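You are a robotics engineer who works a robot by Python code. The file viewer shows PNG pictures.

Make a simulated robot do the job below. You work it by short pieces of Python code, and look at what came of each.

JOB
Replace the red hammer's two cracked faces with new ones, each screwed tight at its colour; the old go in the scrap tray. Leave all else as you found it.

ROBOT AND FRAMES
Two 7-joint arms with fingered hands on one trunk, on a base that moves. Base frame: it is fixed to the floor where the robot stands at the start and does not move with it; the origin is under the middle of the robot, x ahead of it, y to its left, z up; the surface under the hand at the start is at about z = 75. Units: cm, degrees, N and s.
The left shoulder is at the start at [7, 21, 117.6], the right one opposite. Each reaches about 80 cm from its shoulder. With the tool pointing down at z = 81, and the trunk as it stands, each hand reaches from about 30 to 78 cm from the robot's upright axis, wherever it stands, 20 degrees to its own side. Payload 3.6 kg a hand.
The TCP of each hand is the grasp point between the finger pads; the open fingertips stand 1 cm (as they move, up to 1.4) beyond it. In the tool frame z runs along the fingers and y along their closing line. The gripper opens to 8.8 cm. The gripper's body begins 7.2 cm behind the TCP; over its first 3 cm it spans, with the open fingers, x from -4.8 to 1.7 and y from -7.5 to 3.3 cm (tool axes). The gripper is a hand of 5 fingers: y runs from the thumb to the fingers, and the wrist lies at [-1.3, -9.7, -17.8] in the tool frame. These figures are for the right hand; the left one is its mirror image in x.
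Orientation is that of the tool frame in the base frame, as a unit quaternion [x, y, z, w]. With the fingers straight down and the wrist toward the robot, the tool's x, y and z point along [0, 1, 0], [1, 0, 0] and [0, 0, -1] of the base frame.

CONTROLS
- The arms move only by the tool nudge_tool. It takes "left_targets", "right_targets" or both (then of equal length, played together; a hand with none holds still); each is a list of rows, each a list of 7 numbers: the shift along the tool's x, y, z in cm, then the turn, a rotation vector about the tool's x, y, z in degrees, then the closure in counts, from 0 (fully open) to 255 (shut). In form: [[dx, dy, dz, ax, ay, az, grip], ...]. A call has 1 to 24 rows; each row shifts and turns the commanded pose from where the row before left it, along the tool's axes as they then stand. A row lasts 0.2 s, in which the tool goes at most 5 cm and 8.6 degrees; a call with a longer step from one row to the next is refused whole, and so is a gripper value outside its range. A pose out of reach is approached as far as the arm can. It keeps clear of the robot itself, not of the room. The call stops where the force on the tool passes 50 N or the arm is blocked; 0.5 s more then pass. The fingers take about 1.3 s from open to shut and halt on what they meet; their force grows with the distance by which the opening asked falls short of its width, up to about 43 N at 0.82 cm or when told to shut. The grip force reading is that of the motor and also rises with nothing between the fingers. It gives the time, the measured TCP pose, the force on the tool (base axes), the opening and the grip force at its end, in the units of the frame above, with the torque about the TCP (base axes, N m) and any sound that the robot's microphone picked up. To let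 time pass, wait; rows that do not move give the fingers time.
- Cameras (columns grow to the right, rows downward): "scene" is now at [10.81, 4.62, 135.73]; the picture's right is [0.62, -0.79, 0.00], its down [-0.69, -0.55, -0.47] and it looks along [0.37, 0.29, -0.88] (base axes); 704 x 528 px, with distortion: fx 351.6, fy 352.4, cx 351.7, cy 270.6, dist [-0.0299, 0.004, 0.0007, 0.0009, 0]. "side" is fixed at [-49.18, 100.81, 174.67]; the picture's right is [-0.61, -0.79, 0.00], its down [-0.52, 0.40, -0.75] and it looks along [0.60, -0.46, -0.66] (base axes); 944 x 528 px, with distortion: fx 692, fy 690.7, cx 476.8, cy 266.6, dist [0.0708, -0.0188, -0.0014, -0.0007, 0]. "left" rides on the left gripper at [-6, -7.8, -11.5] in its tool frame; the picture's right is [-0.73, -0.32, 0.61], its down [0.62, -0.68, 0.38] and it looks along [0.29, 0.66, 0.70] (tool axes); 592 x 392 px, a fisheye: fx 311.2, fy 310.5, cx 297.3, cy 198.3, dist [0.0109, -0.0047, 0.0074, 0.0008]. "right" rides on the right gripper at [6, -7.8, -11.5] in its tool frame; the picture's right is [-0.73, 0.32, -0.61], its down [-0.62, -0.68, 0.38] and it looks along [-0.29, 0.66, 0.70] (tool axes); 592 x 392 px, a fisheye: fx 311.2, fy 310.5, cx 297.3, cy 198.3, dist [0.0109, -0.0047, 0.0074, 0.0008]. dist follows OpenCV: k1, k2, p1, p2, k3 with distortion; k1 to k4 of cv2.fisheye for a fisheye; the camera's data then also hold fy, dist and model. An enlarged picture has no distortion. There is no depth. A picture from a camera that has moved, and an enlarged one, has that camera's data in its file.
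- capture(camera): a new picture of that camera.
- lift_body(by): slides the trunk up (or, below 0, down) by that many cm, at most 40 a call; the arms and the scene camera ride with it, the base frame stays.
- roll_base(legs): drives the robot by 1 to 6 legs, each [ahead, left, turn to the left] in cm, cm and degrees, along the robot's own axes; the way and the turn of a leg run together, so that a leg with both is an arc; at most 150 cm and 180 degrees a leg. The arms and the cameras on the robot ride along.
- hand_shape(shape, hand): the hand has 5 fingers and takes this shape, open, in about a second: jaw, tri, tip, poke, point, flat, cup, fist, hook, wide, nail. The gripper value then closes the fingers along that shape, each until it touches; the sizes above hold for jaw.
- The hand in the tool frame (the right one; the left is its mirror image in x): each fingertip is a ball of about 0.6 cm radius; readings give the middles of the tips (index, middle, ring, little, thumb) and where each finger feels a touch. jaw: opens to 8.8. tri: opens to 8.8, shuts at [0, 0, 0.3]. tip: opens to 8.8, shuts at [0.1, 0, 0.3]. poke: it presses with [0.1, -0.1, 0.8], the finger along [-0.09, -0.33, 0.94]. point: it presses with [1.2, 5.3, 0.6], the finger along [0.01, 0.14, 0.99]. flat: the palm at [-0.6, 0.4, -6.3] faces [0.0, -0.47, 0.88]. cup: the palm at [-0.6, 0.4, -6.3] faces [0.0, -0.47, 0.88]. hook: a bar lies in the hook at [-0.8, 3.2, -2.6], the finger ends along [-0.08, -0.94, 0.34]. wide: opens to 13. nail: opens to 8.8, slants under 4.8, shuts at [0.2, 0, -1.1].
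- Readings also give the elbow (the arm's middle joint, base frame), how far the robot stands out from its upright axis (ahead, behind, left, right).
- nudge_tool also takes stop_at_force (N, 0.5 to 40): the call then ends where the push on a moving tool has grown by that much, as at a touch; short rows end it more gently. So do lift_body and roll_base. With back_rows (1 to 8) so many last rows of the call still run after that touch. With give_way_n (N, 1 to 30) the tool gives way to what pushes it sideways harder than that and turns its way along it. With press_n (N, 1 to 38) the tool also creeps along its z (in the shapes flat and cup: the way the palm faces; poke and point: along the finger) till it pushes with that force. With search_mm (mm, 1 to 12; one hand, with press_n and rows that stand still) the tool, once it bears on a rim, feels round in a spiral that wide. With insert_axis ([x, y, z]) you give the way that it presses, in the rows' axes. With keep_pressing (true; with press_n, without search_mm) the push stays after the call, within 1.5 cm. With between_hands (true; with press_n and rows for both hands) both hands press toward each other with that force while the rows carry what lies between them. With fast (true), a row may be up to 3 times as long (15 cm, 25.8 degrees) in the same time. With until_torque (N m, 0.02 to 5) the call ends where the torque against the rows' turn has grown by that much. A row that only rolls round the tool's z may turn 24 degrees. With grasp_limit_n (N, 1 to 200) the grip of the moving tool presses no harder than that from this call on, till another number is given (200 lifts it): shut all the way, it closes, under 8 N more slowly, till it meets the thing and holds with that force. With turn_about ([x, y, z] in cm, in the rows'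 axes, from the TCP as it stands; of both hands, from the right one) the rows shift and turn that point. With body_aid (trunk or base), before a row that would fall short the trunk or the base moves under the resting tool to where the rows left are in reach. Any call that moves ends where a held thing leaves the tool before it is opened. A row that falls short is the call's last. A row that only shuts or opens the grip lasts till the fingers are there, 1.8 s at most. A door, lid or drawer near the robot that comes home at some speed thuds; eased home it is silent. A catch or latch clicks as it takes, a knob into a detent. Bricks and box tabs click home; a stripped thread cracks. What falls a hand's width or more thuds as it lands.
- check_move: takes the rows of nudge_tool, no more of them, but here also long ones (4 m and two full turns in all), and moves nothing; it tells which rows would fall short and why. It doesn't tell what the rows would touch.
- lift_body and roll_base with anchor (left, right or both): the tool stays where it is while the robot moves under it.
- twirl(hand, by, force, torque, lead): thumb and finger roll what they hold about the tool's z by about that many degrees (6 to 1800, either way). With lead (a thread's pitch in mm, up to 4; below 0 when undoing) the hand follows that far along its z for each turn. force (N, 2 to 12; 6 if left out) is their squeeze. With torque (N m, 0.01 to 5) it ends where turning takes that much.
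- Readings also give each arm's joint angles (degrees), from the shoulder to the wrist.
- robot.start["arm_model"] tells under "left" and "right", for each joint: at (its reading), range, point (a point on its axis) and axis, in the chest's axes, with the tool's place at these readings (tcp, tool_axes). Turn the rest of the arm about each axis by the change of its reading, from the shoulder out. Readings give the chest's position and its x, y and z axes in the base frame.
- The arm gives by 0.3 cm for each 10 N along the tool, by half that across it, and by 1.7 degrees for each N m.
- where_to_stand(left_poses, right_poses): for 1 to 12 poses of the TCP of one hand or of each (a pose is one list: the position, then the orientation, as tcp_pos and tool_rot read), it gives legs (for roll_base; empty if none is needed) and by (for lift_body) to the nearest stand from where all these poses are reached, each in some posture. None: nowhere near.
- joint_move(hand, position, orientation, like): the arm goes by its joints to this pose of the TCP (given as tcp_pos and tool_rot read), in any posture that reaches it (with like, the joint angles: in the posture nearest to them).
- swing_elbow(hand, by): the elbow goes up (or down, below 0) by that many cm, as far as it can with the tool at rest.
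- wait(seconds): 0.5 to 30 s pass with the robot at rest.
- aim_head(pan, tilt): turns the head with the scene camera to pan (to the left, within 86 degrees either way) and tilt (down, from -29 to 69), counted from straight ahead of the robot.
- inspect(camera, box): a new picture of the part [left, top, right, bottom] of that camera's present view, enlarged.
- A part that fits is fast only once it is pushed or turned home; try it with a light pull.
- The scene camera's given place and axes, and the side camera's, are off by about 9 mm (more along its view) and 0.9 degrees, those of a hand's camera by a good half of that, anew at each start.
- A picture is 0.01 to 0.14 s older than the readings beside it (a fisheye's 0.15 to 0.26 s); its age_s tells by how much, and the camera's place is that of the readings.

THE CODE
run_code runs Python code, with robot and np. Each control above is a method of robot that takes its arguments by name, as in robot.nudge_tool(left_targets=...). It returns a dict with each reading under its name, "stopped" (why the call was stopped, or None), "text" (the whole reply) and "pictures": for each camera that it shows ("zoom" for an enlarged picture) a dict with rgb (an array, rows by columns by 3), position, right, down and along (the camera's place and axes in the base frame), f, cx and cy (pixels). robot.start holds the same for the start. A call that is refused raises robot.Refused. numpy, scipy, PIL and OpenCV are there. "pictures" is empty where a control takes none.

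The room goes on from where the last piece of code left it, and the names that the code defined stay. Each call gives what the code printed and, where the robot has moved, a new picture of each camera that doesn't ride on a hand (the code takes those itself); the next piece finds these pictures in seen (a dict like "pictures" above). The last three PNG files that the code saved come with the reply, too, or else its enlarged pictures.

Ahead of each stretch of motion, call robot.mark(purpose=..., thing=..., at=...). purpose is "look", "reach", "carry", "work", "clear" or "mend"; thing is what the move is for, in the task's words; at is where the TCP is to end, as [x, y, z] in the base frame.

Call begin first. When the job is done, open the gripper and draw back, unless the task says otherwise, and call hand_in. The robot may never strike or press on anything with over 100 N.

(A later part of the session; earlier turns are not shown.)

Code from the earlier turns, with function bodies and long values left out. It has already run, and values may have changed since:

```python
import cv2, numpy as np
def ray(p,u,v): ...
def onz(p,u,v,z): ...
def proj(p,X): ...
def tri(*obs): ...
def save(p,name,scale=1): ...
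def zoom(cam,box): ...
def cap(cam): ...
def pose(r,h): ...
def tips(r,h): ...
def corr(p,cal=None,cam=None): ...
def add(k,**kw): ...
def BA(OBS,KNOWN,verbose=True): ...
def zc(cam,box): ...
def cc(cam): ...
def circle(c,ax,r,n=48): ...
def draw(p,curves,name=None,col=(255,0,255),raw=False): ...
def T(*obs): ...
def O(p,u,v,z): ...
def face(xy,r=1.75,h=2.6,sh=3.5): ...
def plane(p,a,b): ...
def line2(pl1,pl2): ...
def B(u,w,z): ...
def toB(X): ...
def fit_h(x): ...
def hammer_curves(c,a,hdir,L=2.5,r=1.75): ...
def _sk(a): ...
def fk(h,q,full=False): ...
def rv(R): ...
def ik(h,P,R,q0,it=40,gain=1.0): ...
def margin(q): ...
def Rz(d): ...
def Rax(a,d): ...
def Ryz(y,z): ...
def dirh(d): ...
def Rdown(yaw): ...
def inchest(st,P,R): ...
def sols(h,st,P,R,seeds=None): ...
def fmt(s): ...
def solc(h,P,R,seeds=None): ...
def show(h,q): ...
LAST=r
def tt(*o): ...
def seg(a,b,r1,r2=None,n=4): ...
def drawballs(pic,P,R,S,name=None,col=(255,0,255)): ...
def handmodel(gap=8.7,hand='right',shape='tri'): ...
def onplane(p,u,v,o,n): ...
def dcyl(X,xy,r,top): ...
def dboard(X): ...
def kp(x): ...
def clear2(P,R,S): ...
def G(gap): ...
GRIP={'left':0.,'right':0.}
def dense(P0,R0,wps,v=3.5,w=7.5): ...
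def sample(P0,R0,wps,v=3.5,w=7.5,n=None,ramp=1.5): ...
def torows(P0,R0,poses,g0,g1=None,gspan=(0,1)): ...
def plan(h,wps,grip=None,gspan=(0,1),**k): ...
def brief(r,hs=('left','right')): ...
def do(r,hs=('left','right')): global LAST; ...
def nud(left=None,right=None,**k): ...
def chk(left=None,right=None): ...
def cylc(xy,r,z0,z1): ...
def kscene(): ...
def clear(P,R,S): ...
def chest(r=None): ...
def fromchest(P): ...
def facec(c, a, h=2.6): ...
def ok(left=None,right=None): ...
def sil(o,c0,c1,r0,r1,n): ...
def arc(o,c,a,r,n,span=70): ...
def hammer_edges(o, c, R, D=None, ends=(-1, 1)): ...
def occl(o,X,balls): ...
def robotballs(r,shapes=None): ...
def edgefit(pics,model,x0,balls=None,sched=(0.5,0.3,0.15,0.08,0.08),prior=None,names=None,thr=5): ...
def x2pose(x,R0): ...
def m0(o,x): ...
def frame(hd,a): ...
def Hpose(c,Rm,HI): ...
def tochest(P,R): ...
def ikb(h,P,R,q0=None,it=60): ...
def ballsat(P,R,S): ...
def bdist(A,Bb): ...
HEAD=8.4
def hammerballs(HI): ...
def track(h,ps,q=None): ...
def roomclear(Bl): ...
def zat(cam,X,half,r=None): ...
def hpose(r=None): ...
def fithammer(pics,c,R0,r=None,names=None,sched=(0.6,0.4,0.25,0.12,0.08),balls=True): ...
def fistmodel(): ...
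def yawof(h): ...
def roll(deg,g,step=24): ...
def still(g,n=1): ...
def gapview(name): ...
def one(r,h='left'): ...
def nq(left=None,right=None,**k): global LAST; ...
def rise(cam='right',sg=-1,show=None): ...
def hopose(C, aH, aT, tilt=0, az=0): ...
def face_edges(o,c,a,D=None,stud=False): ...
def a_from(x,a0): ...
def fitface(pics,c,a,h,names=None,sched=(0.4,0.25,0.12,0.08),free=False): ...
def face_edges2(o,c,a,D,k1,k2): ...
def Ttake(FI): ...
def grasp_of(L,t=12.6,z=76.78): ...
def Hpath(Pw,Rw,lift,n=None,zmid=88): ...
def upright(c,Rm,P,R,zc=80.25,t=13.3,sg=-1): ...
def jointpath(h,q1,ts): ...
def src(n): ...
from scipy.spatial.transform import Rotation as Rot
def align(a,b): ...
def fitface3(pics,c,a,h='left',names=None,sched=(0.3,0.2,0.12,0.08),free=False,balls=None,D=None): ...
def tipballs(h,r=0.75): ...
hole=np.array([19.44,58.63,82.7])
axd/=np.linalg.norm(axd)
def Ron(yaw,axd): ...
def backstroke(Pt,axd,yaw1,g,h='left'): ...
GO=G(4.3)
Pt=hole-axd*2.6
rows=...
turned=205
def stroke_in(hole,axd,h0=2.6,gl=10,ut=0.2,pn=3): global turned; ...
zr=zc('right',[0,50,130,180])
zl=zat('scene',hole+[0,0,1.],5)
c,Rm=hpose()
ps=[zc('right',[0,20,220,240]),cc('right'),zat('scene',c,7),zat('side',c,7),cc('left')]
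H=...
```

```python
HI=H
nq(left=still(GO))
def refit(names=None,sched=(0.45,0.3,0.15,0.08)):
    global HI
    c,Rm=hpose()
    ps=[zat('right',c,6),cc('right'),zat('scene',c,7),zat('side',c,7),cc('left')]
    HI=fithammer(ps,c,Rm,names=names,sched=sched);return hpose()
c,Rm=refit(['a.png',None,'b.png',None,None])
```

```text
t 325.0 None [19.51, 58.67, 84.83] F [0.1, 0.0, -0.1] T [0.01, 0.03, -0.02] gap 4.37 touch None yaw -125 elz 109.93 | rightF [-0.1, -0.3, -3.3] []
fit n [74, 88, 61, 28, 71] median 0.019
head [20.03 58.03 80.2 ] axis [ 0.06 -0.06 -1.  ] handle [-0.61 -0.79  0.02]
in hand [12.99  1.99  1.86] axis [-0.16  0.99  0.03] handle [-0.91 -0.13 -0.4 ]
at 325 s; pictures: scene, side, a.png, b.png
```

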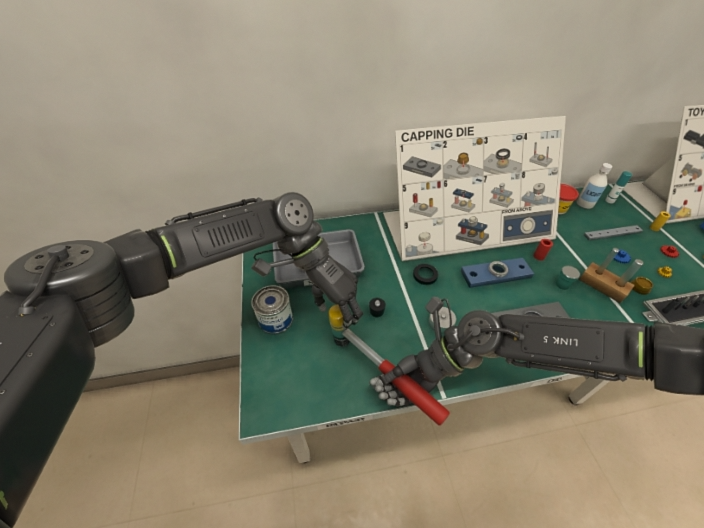

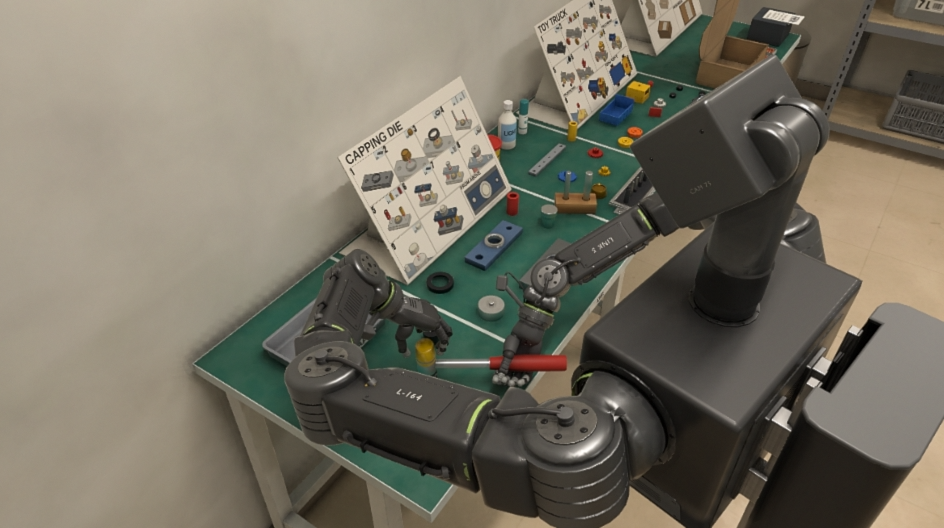

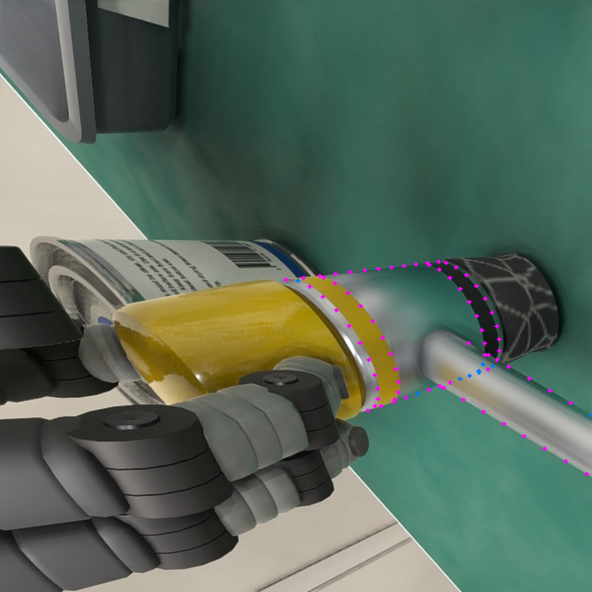

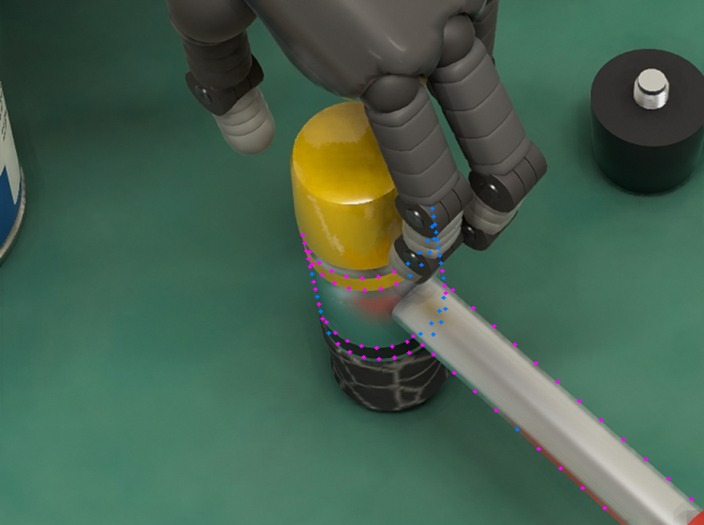

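```python
import io,contextlib
def quiet(f,*a,**k):
    with contextlib.redirect_stdout(io.StringIO()): return f(*a,**k)
def axis_now(sg):   # sg=+1: yellow end up (axis to black points down)
    c,Rm=quiet(refit);ad=Rm[:,1]*sg;return c,ad
def stroke2(sg=1,gl=10,ut=0.2,pn=4,y1=-10,y2=-125,hgt=None,step=24):
    global turned
    if GRIP['left']>200: quiet(nq,left=still(GO))
    c,ad=axis_now(sg);Pt=c-ad*(hgt or (5.0-0.125*turned/360))
    rows=backstroke(Pt,ad,y1,GO)[1:]
    if not ok(left=rows): return False
    r=quiet(nq,left=rows)
    if r['stopped']: print(r['stopped']);return False
    c,ad=axis_now(sg);Pt=c-ad*(hgt or (5.0-0.125*turned/360))
    P,R=pose(LAST,'left');d=R.T@(Pt-P);print('head',c,'axis',ad,'off',d)
    y0=yawof('left')
    rows=([[d[0],d[1],0,0,0,0,GO]] if np.linalg.norm(d[:2])>0.15 else [])+still(255)+roll(y0-y2,255,step)
    if not ok(left=rows): return False
    k=dict(press_n=pn) if pn else {}
    r=nq(left=rows,grasp_limit_n=gl,until_torque=ut,**k)
    turned+=y0-yawof('left');print('turned',round(turned))
    return not r['stopped']
for k in range(2):
    if not stroke2(): break
zr=zc('right',[0,50,130,180]); save(zr,'r.png')
zl=zat('scene',hole+[0,0,1.],5); save(zl,'l.png')
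```

```text
head [20.08 58.04 80.15] axis [ 0.05 -0.07 -1.  ] off [-0.17  0.08 -0.08]
t 330.4 None [19.76, 58.17, 84.39] F [-0.7, -1.4, 3.2] T [0.01, -0.02, 0.04] gap 2.76 touch [[-0.68, 1.45, 0.23], [0.5, 1.48, 0.37], None, None, [-0.13, -1.64, 0.28]] yaw -125 elz 108.88 | rightF [-0.5, 1.6, -2.7] []
turned 894
head [20.19 57.92 80.18] axis [ 0.04 -0.06 -1.  ] off [ 0.02  0.04 -0.11]
t 337.3 None [20.01, 58.16, 84.71] F [0.5, -0.9, 4.0] T [0.07, 0.01, 0.02] gap 2.73 touch [[-0.66, 1.65, 0.28], [0.55, 1.46, 0.42], None, None, [-0.14, -1.52, 0.28]] yaw -125 elz 109.18 | rightF [-0.7, 1.3, -3.3] []
turned 1009
at 337 s; pictures: scene, side, r.png, l.png
```

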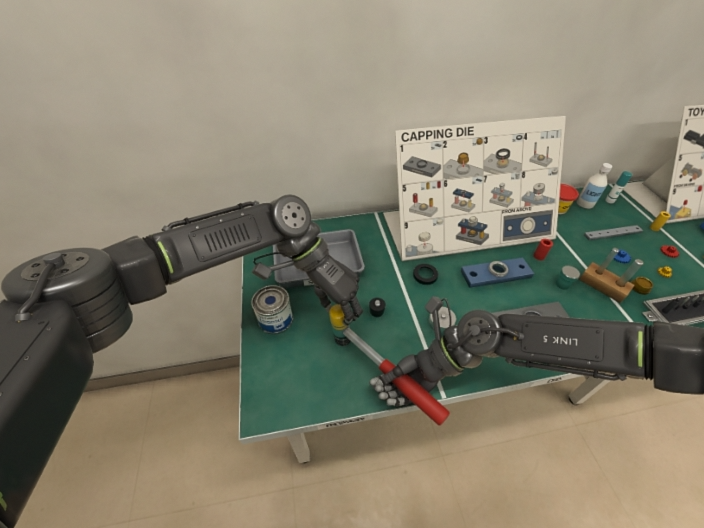

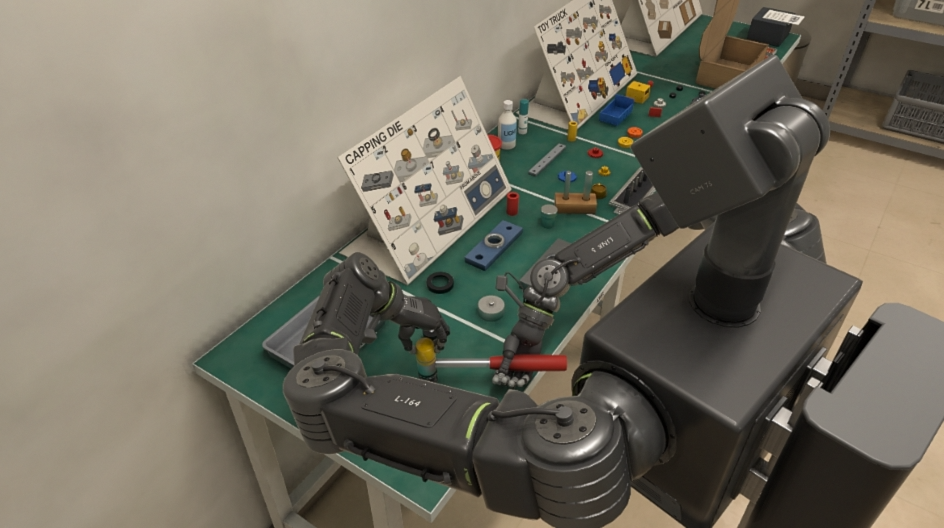

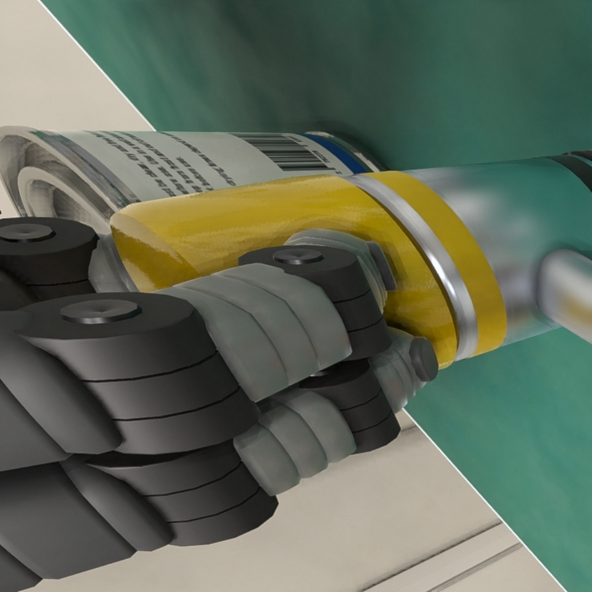

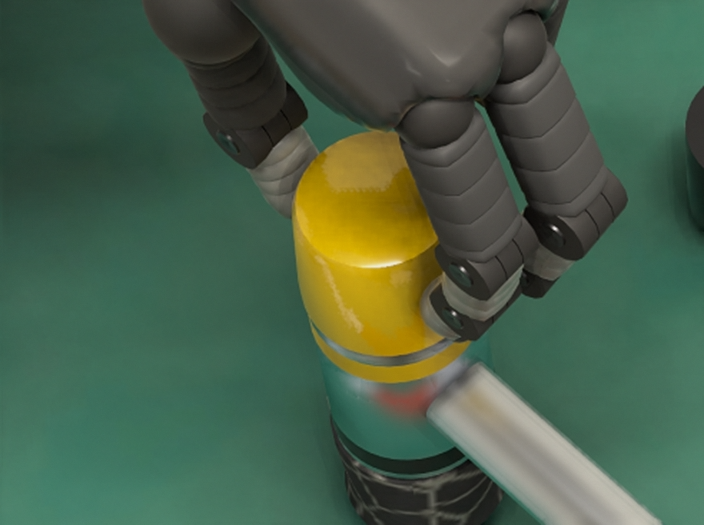

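```python
for k in range(5):
    if not stroke2(gl=14,ut=0.15): break
zr=zc('right',[0,50,130,180]); save(zr,'r.png')
zl=zat('scene',hole+[0,0,1.],5); save(zl,'l.png')
```

```text
head [20.41 57.85 80.07] axis [ 0.03 -0.06 -1.  ] off [ 0.01  0.32 -0.08]
t 344.6 None [20.36, 57.91, 84.35] F [0.3, -3.0, 4.9] T [0.01, -0.02, 0.04] gap 2.54 touch [[-0.68, 1.62, 0.37], [0.49, 1.45, 0.52], None, None, [-0.09, -1.61, 0.33]] yaw -125 elz 108.74 | rightF [0.4, 1.7, -3.0] []
turned 1123
head [20.54 57.62 80.16] axis [ 0.02 -0.05 -1.  ] off [-0.01  0.02 -0.29]
t 352.2 None [20.43, 57.74, 84.37] F [0.3, -1.1, 4.0] T [-0.03, -0.01, 0.0] gap 2.53 touch [[-0.56, 1.6, 0.35], [0.53, 1.47, 0.31], None, None, [-0.11, -1.61, 0.24]] yaw -125 elz 108.39 | rightF [-0.8, 1.6, -4.0] []
turned 1238
head [20.72 57.45 80.16] axis [ 0.02 -0.05 -1.  ] off [-0.05  0.03 -0.08]
t 359.8 None [20.75, 57.59, 84.43] F [0.0, -2.1, 4.8] T [0.0, 0.01, 0.03] gap 2.54 touch [[-0.71, 1.66, 0.44], [0.62, 1.5, 0.5], None, None, [-0.13, -1.57, 0.17]] yaw -125 elz 108.28 | rightF [-0.7, 0.6, -2.9] []
turned 1352
head [20.97 57.18 80.15] axis [ 0.01 -0.05 -1.  ] off [-0.24  0.19  0.08]
t 367.9 stopped in row 7 (left hand): the torque grew by the amount asked; the commanded pose is now the measured one [21.13, 57.17, 84.28] F [0.4, -0.4, 1.2] T [-0.02, -0.04, 0.21] gap 2.56 touch [[-0.61, 1.57, 0.41], [0.52, 1.34, 0.44], None, None, [-0.41, -1.61, 0.12]] yaw -123 elz 107.88 | rightF [-1.2, 0.9, -3.8] []
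turned 1465
at 368 s; pictures: scene, side, r.png, l.png
```

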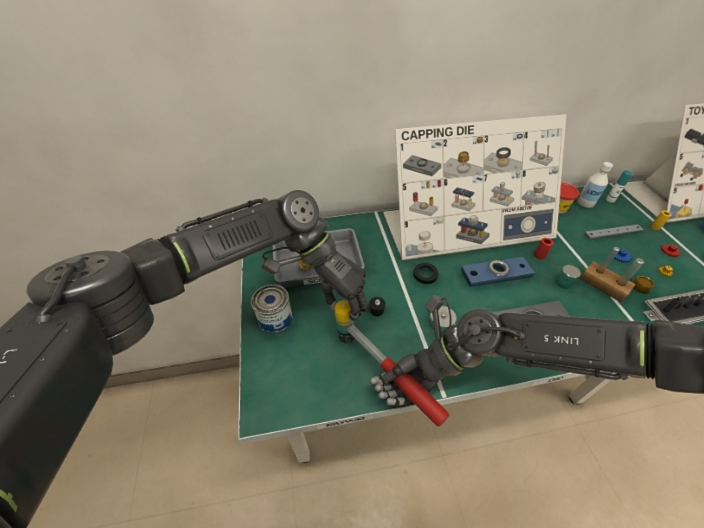

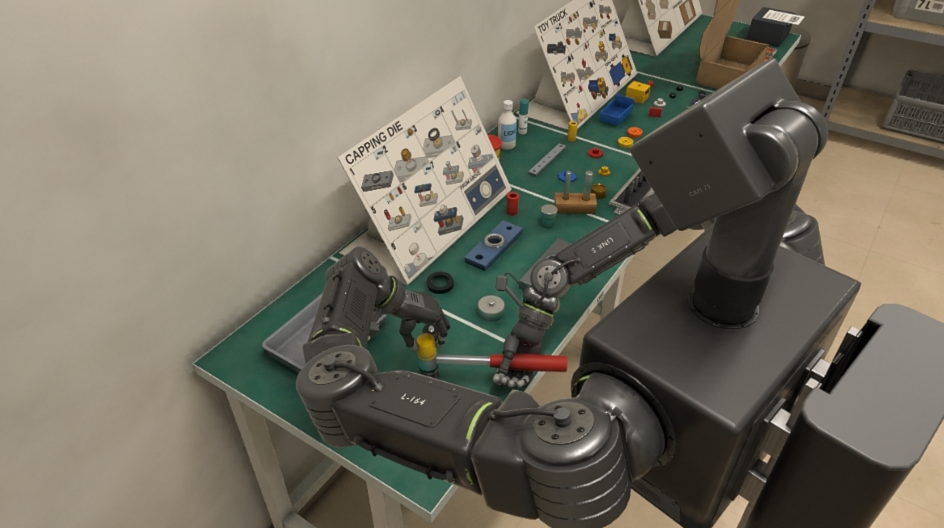

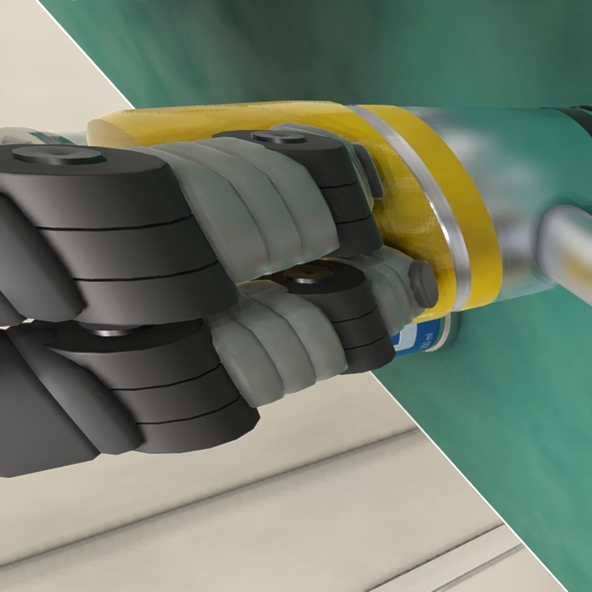

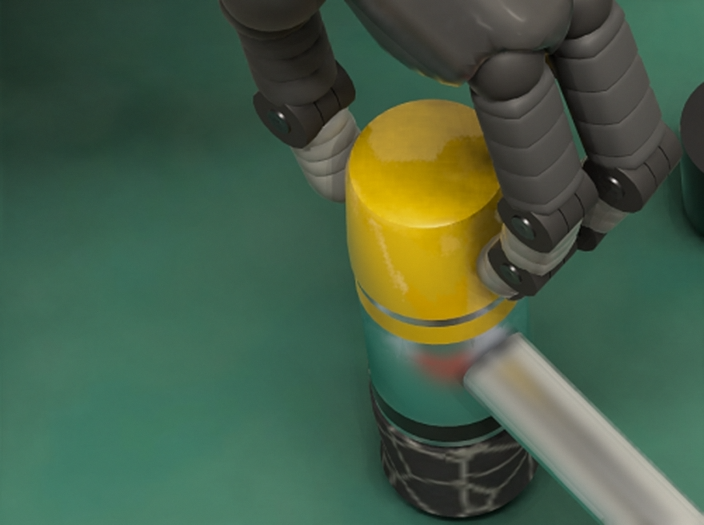

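```python
print(LAST['right_touch'],LAST['right_fingertips'],HI[0])
quiet(nq,left=still(GO))
c,ad=axis_now(1);Pt=c-ad*4.3
rows=backstroke(Pt,ad,-55,GO)[1:]
if ok(left=rows):
    nq(left=rows)
    c,ad=axis_now(1);Pt=c-ad*4.3
    P,R=pose(LAST,'left');d=R.T@(Pt-P);print('head',c,'axis',ad,'off',d,HI[0])
    rows=([[d[0],d[1],0,0,0,0,GO]] if np.linalg.norm(d[:2])>0.12 else [])+still(255)+roll(45,255,3)
    r=nq(left=rows,grasp_limit_n=32,press_n=4,until_torque=0.42)
    print(r['text'][:400]);print(r['right_ft_torque'])
zl=zat('scene',c,7); save(zl,'l.png')
```

```text
[[0.77, 1.22, -3.57], None, None, None, [0.09, -1.01, -3.48]] [[0.5, -0.47, -0.04], [-0.89, -0.4, -0.25], [-2.18, -0.18, -0.28], [-3.54, -0.1, -1.03], [-0.08, 0.6, -0.33]] [13.37  2.2   0.72]
t 371.3 None [20.69, 57.32, 84.68] F [-0.5, 0.5, -0.5] T [0.01, -0.02, 0.0] gap 4.32 touch None yaw -55 elz 109.36 | rightF [-0.5, 0.1, -4.5] []
head [20.96 57.06 80.22] axis [ 0.   -0.05 -1.  ] off [0.15 0.21 0.17] [13.42  2.19  0.52]
t 376.4 stopped in row 13 (left hand): the torque grew by the amount asked; the commanded pose is now the measured one [21.21, 57.17, 84.59] F [0.7, -8.1, -0.8] T [0.01, -0.01, 0.05] gap 0.88 touch [[-0.78, -0.38, 0.06], None, None, None, None] yaw -83 elz 108.58 | rightF [0.0, 7.6, -2.5] []
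time: 376.4
left_tcp_pos: [21.21, 57.17, 84.59]
left_tool_rot: [0.99, 0.135, 0.004, 0.028]
left_force: [0.7, -8.1, -0.8]
left_ft_torque: [0.01, -0.01, 0.05]
left_finger_gap: 0.88
left_finger_force: 31.7
left_shape: tri
left_fingertips: [[-0.58, -0.11, -0.1], [0.98, 1.05, 0.23], [2.13, -0.36, -5.5], [3.12, -0.45, -5.89], [0.49, 1.06, -0.77]]
left_touch: [[-0.78, -0.38, 0.06], -, -, -, -]
left_joint
[-0.27, 0.06, 0.79]
at 376 s; pictures: scene, side, l.png
```

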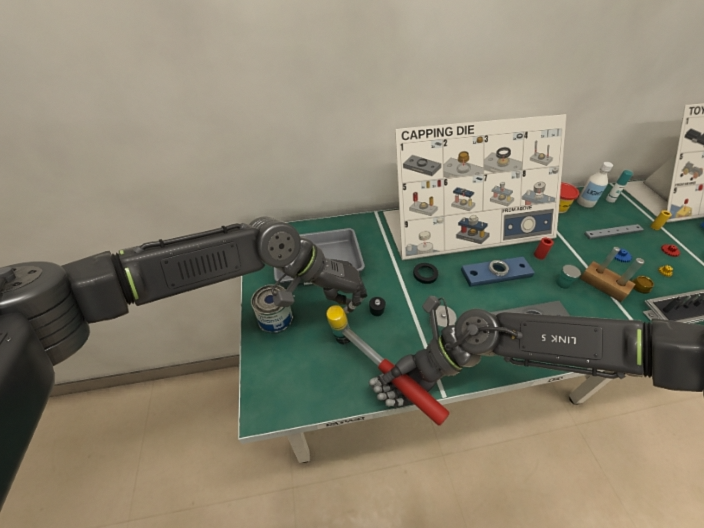

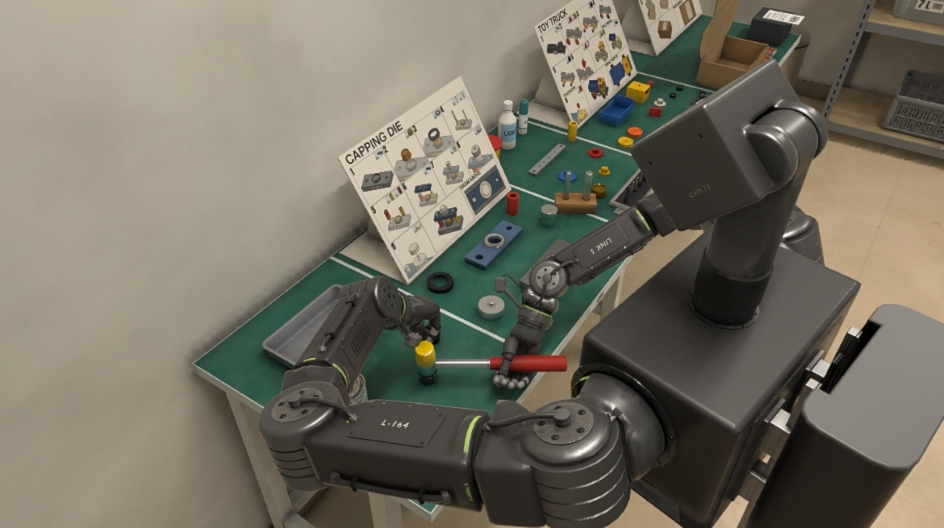

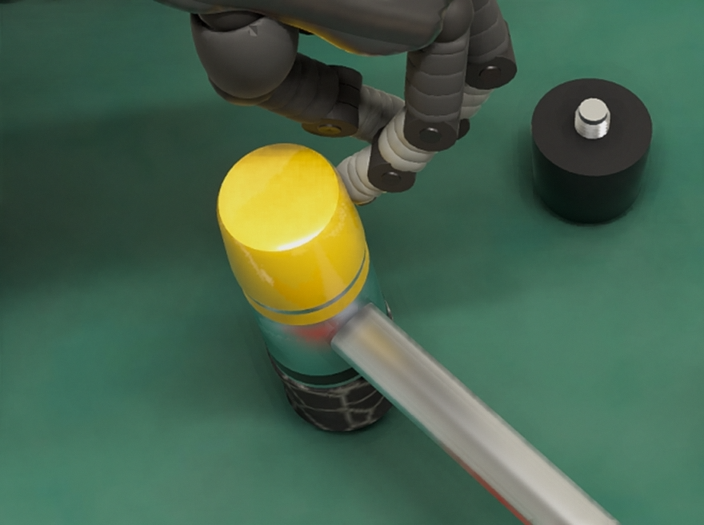

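```python
c,Rm=refit(['a.png',None,'b.png','c.png',None],sched=(0.9,0.6,0.35,0.2,0.1))
P,R=pose(LAST,'left');ad=Rm[:,1]
print('face in left',R.T@(c-ad*4.3-P),R.T@ad)
print(LAST['right_touch'],LAST['right_fingertips'],LAST['right_tcp_pos'])
```

```text
fit n [74, 85, 76, 92, 97] median 0.021
head [19.89 58.08 80.47] axis [ 0.13 -0.12 -0.98] handle [-0.62 -0.79  0.02]
in hand [13.26  1.73  1.21] axis [-0.13  0.99 -0.05] handle [-0.92 -0.14 -0.38]
face in left [-1.4  -1.88 -0.22] [0.09 0.1  0.99]
[[0.76, 1.2, -3.45], None, None, None, [0.07, -1.15, -3.66]] [[0.52, -0.48, -0.04], [-0.89, -0.4, -0.25], [-2.18, -0.18, -0.28], [-3.54, -0.1, -1.03], [-0.08, 0.6, -0.33]] [8.92, 50.36, 79.96]
at 377 s; pictures: a.png, b.png, c.png
```

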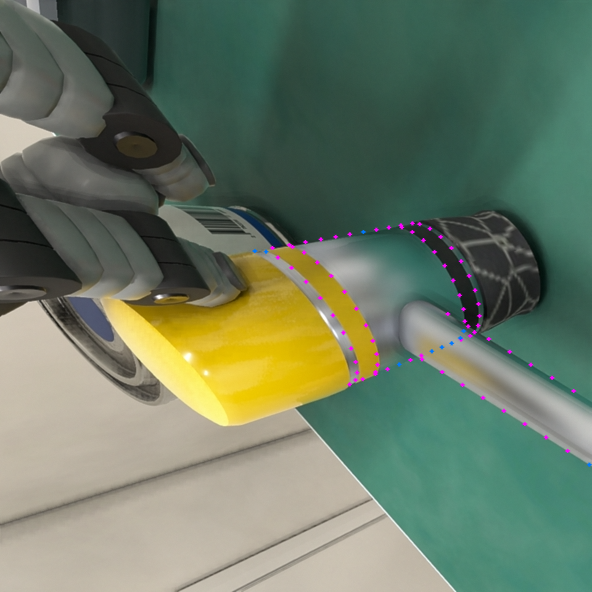

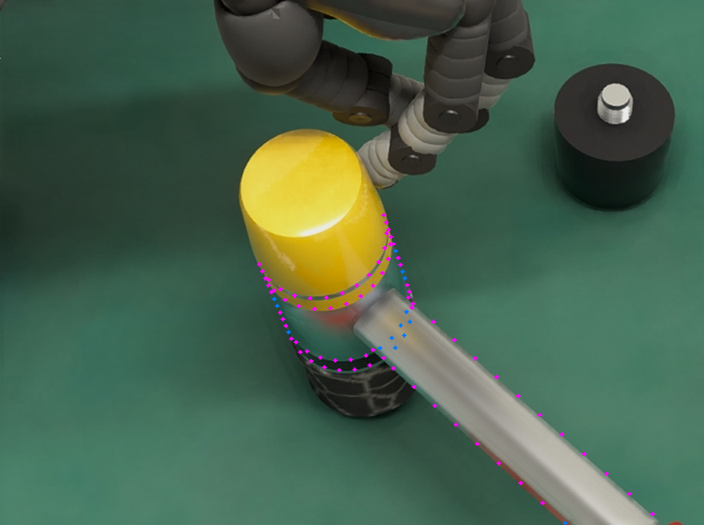

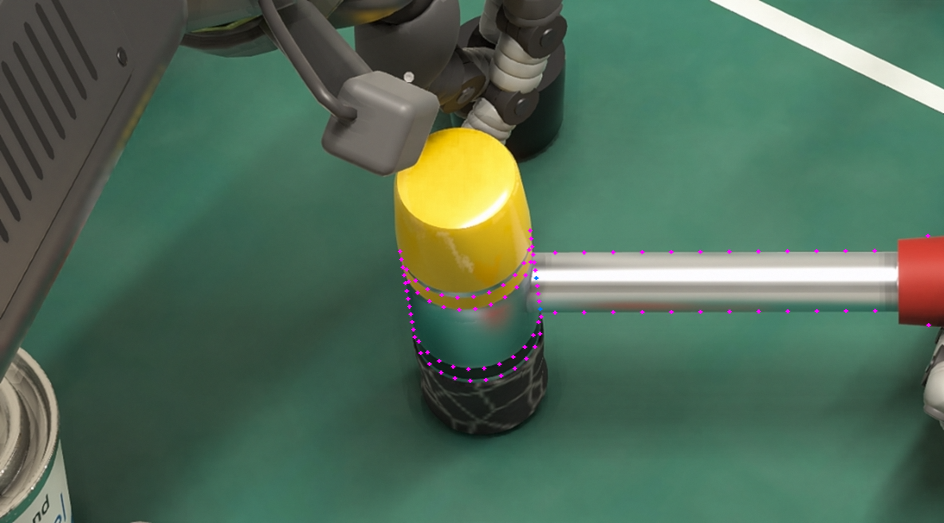

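```python
robot.mark(purpose='mend',thing='new yellow face',at=[21,57,87.2])
rows=[[0.6,1.0,-0.4,0,0,0,255],[0.2,0.4,-1.2,0,0,0,255],[0,0,-1.1,0,0,0,255],[-0.4,-0.6,0,0,0,-8,G(1.5)],[-0.3,-0.6,0,0,0,-8,G(3)],[0,0,0,0,0,-20,G(4.6)],[0,0,0,0,0,-20,G(4.6)]]
if ok(left=rows): nq(left=rows)
c,Rm=refit(['a.png',None,'b.png','c.png',None],sched=(0.9,0.6,0.35,0.2,0.1))
print(LAST['right_touch'],LAST['right_fingertips'],LAST['right_tcp_pos'])
```

```text
t 378.9 None [21.43, 57.2, 87.48] F [-0.5, -0.3, 0.8] T [0.02, -0.02, 0.0] gap 4.58 touch None yaw -27 elz 108.8 | rightF [0.8, -0.4, -3.5] []
fit n [85, 87, 73, 73, 81] median 0.027
head [21.   56.9  80.14] axis [ 0.04 -0.06 -1.  ] handle [-0.69 -0.73  0.02]
in hand [13.43  2.27  0.28] axis [-0.17  0.98  0.04] handle [-0.93 -0.15 -0.32]
[[0.74, 1.17, -3.72], None, None, None, [0.13, -1.11, -3.66]] [[0.52, -0.48, -0.04], [-0.89, -0.4, -0.25], [-2.18, -0.18, -0.28], [-3.54, -0.1, -1.03], [-0.08, 0.6, -0.33]] [9.09, 50.29, 80.07]
at 379 s; pictures: scene, side, a.png, b.png, c.png
```

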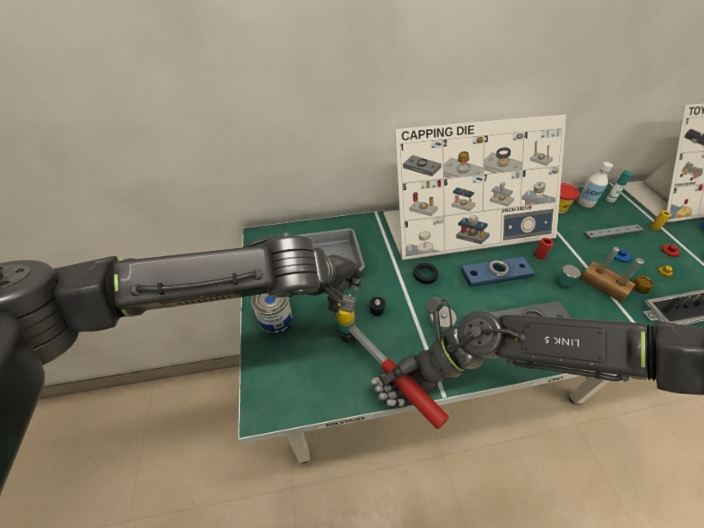

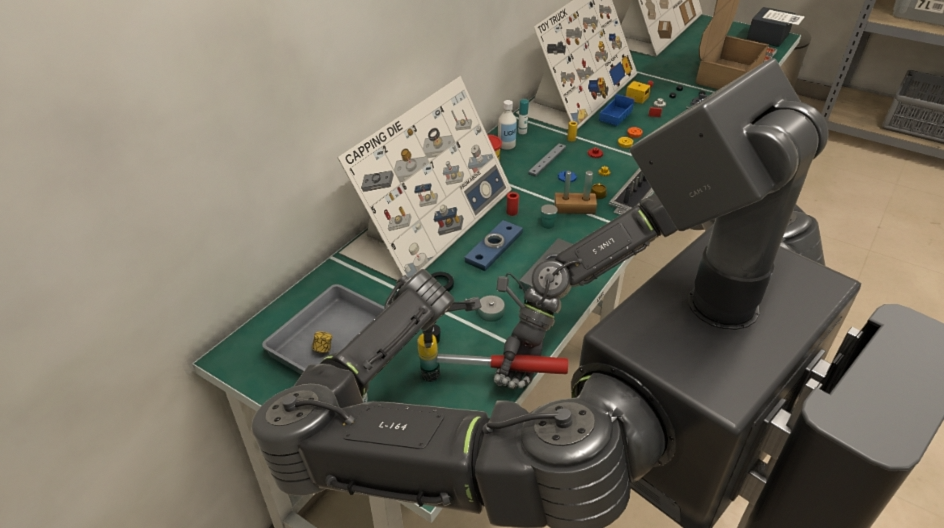

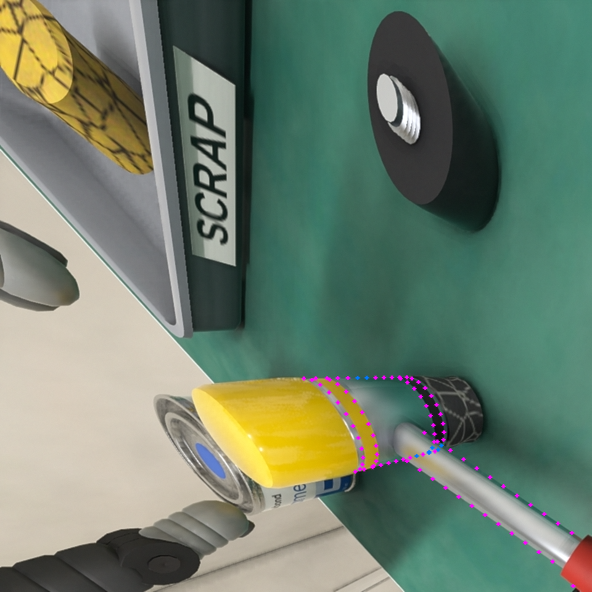

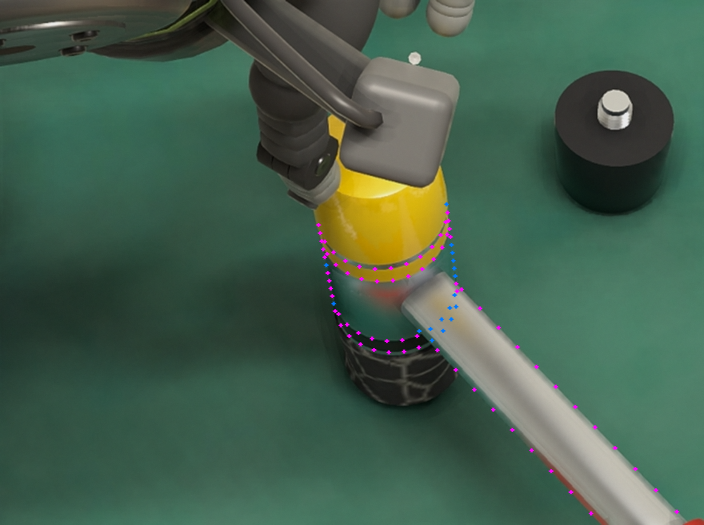

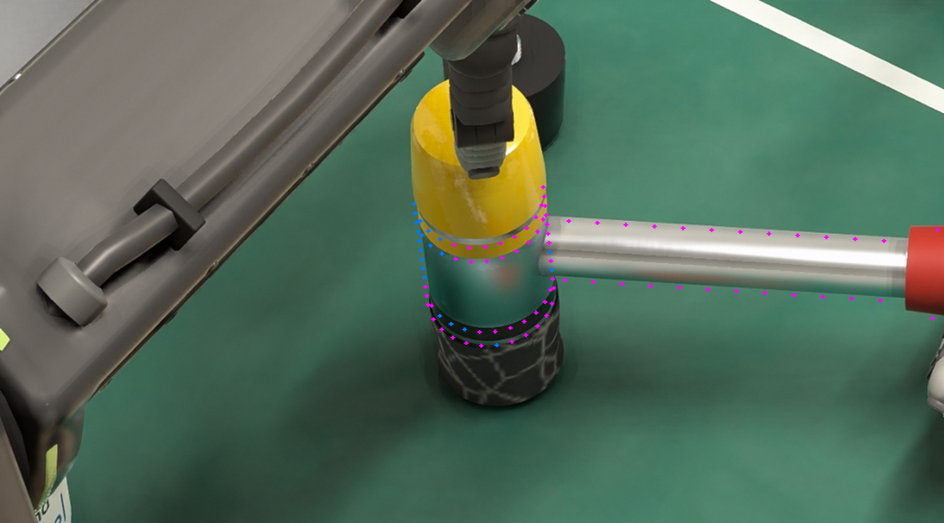

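```python
def tq():
    c,Rm=quiet(refit);ad=Rm[:,1]*SG;P,R=pose(LAST,'left')
    F=np.array(LAST['left_force']);Tq=np.array(LAST['left_ft_torque']);X=c-ad*3.8
    Ta=Tq+np.cross((P-X)/100,F)
    print('yaw %.1f axial torque %.2f (tcp %.2f) F'%(yawof('left'),-Ta@ad,-Tq@ad),F,'face in tool',R.T@(X-P),'handle az %.1f'%np.degrees(np.arctan2(Rm[1,0],Rm[0,0])),'tilt',ad[:2],'touch',LAST['left_touch'],'gap',LAST['left_finger_gap'])
    return -Ta@ad,R.T@(X-P)
SG=1
c,ad=axis_now(1);Rt=Ron(-32,ad);Pt=c-ad*3.85-Rt@np.array([0.2,-0.25,0])
print(c,ad,Pt)
rows,pp=plan('left',[(Pt-ad*2.2,Rt),(Pt,Rt)],v=1.2)
robot.mark(purpose='work',thing='new yellow face',at=list(np.round(Pt,1)))
if ok(left=rows):
    nq(left=rows);tq()
    P,R=pose(LAST,'left');c,ad=axis_now(1);d=R.T@(c-ad*3.85-P)-np.array([0.2,-0.25,0]);print(d)
    rows=([[*d,0,0,0,GRIP['left']]] if np.linalg.norm(d)>0.15 else [])+still(255)
    nq(left=rows,grasp_limit_n=30);tq()
```

```text
[21.   56.9  80.12] [ 0.04 -0.06 -1.  ] [20.99 56.85 83.98]
t 380.2 None [20.75, 56.85, 83.75] F [0.4, 0.1, -0.4] T [0.02, 0.01, -0.02] gap 4.6 touch None yaw -32 elz 107.27 | rightF [-0.6, -0.2, -3.9] []
Traceback (most recent call last):
  File "code117", line 13, in <module>
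    nq(left=rows);tq()
                  ~~^^
  File "code117", line 5, in tq
    print('yaw %.1f axial torque %.2f (tcp %.2f) F'%(yawof('left'),-Ta@ad,-Tq@ad),F,'face in tool',R.T@(X-P),'handle az %.1f'%np.degrees(np.arctan2(Rm[1,0],Rm[0,0])),'tilt',ad[:2],'touch',LAST['left_touch'],'gap',LAST['left_finger_gap'])
                                                                                                                                                                                            ~~~~^^^^^^^^^^^^^^
KeyError: 'left_touch'
at 380 s; pictures: scene, side, 713_zoom.png, 716_zoom.png, 718_zoom.png
```

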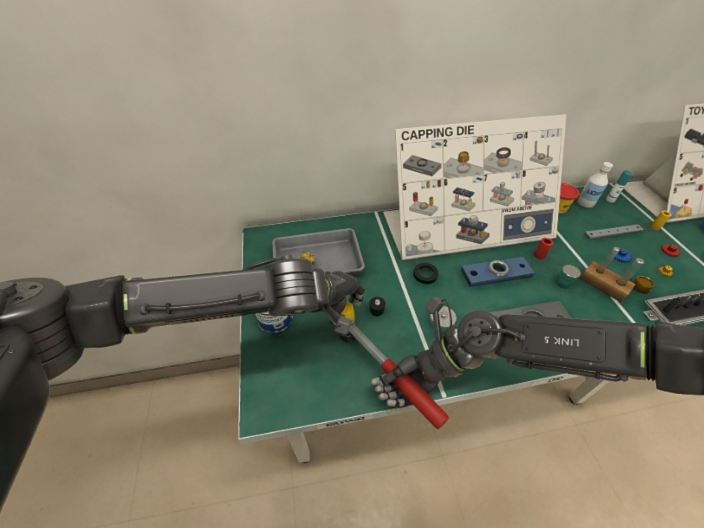

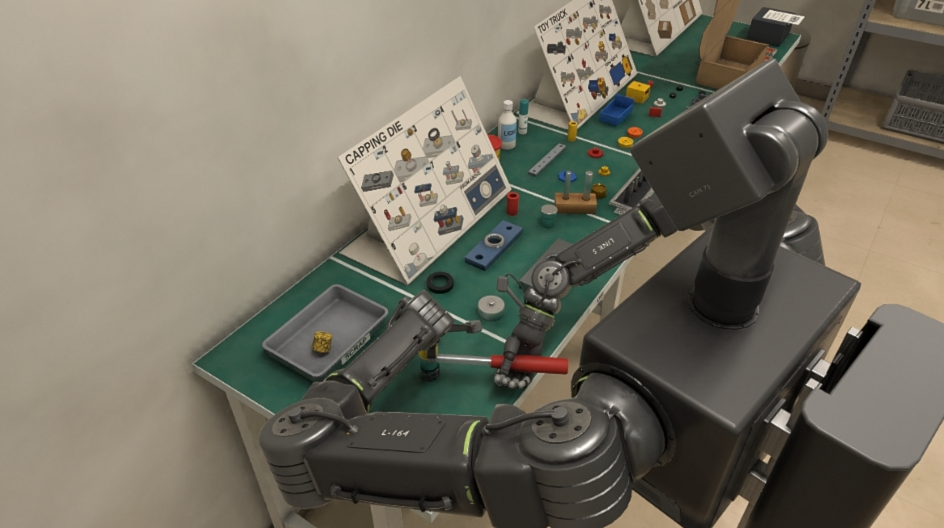

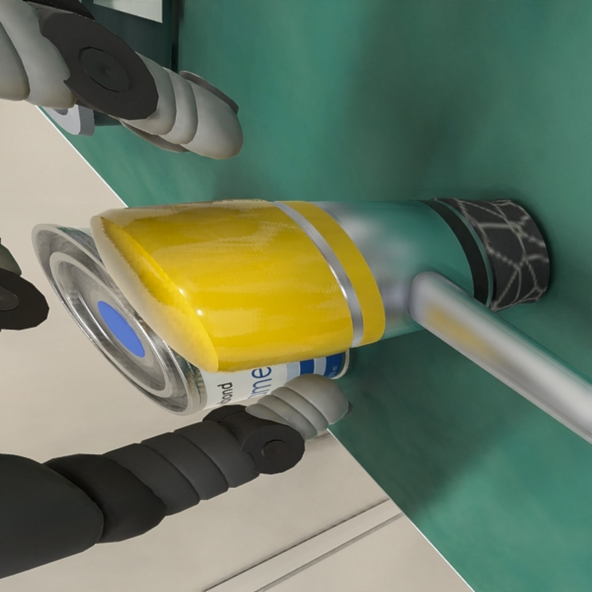

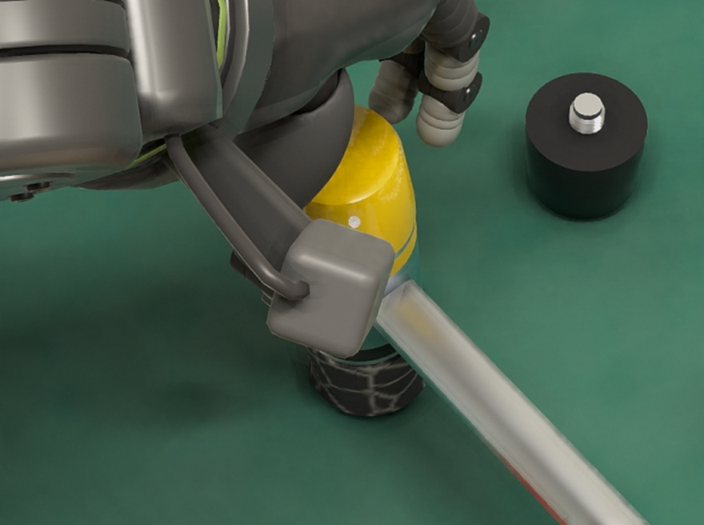

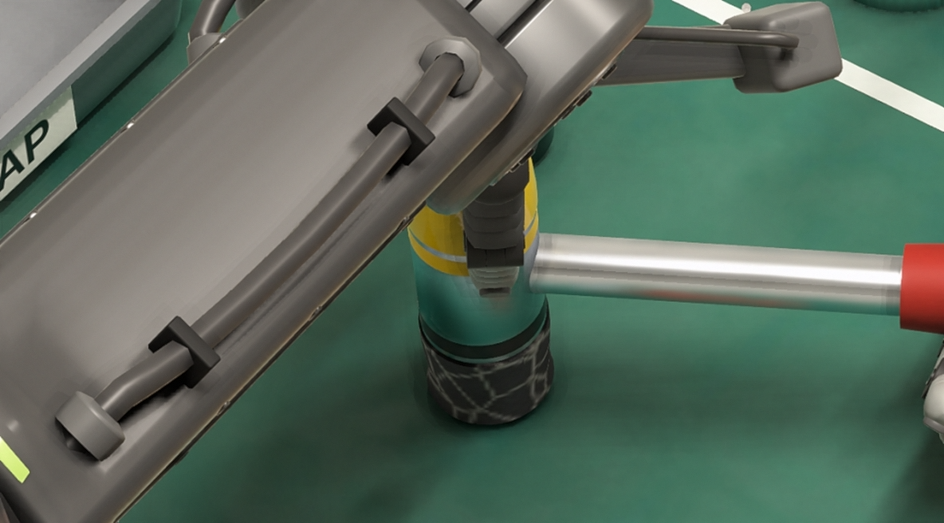

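```python
def tq():
    c,Rm=quiet(refit);ad=Rm[:,1]*SG;P,R=pose(LAST,'left')
    F=np.array(LAST['left_force']);Tq=np.array(LAST['left_ft_torque']);X=c-ad*3.8
    Ta=Tq+np.cross((P-X)/100,F)
    print('yaw %.1f axial torque %.2f (tcp %.2f) F'%(yawof('left'),-Ta@ad,-Tq@ad),F,'face in tool',R.T@(X-P),'handle az %.1f'%np.degrees(np.arctan2(Rm[1,0],Rm[0,0])),'tilt',ad[:2],'touch',LAST.get('left_touch'),'gap',LAST['left_finger_gap'])
    return -Ta@ad,R.T@(X-P)
P,R=pose(LAST,'left');c,ad=axis_now(1);d=R.T@(c-ad*3.9-P)-np.array([0.2,-0.25,0]);print(d)
rows=([[*d,0,0,0,GRIP['left']]] if np.linalg.norm(d)>0.15 else [])+still(255)
quiet(nq,left=rows,grasp_limit_n=30);t,f=tq()
if abs(f[0]-0.1)<0.35:
    r=quiet(nq,left=roll(24,255,2),until_torque=0.28);print(r['stopped']);tq()
zl=zat('scene',c,7); save(zl,'l.png')
```

```text
[ 0.08  0.23 -0.38]
yaw -32.3 axial torque -0.11 (tcp -0.11) F [-1.5  0.5 -0.7] face in tool [0.12 0.14 0.19] handle az -134.2 tilt [ 0.01 -0.04] touch [[-0.47, 1.64, 0.27], [0.66, 1.47, 0.39], None, None, [0.2, -1.77, 0.3]] gap 2.15
stopped in row 11 (left hand): the torque grew by the amount asked; the commanded pose is now the measured one
yaw -50.7 axial torque 0.22 (tcp 0.21) F [-3.  -4.1 -0.6] face in tool [ 0.09  0.16 -0.03] handle az -135.9 tilt [ 0.01 -0.05] touch [[-1.03, 1.37, 0.28], [1.25, 1.53, 0.33], None, None, [-0.14, -1.44, 0.15]] gap 1.92
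at 385 s; pictures: scene, side, l.png
```

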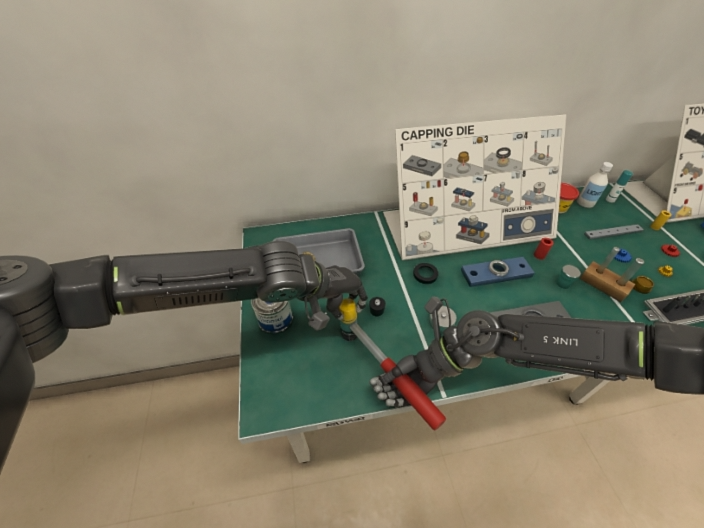

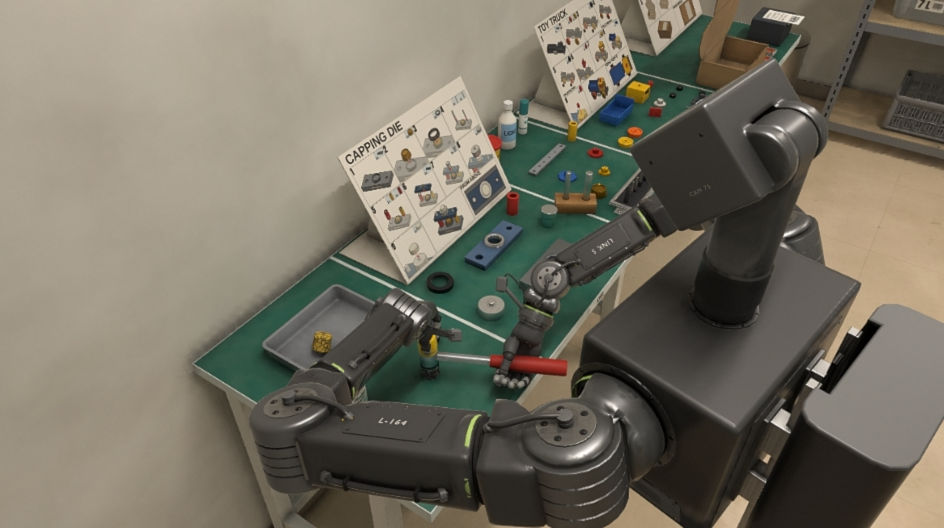

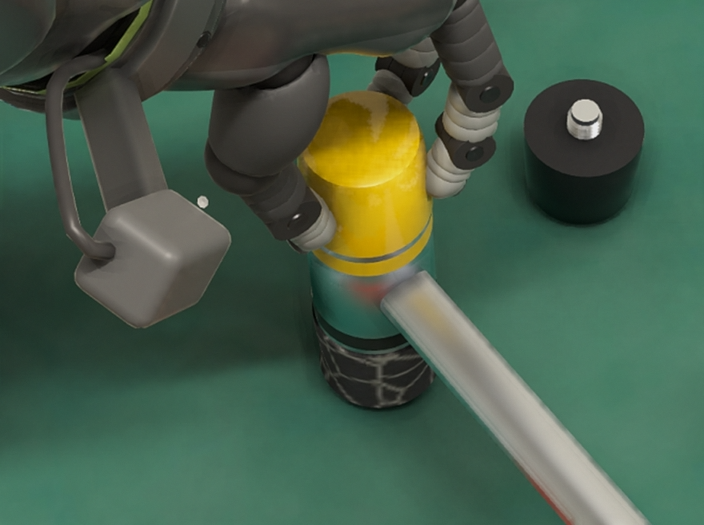

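```python
for k in range(7):
    r=quiet(nq,left=roll(5,255,2.5),until_torque=0.15)
    t,f=tq()
    tc=LAST.get('left_touch')
    if t>0.47 or abs(f[0]-0.1)>0.4 or tc is None or tc[4] is None or abs(tc[4][0])>0.75 or tc[0] is None or tc[1] is None or np.linalg.norm(LAST['left_force'])>10: break
zl=zat('scene',c,7); save(zl,'l.png')
zr=zat('right',c,6); save(zr,'r.png')
```

```text
yaw -55.8 axial torque 0.24 (tcp 0.22) F [-5.8 -6.8 -0.6] face in tool [0.66 0.14 0.03] handle az -135.1 tilt [ 0.02 -0.05] touch [[-0.49, 1.33, 0.36], [0.33, 1.7, 0.27], None, None, [0.29, -1.58, 0.25]] gap 2.01
at 386 s; pictures: scene, side, l.png, r.png
```

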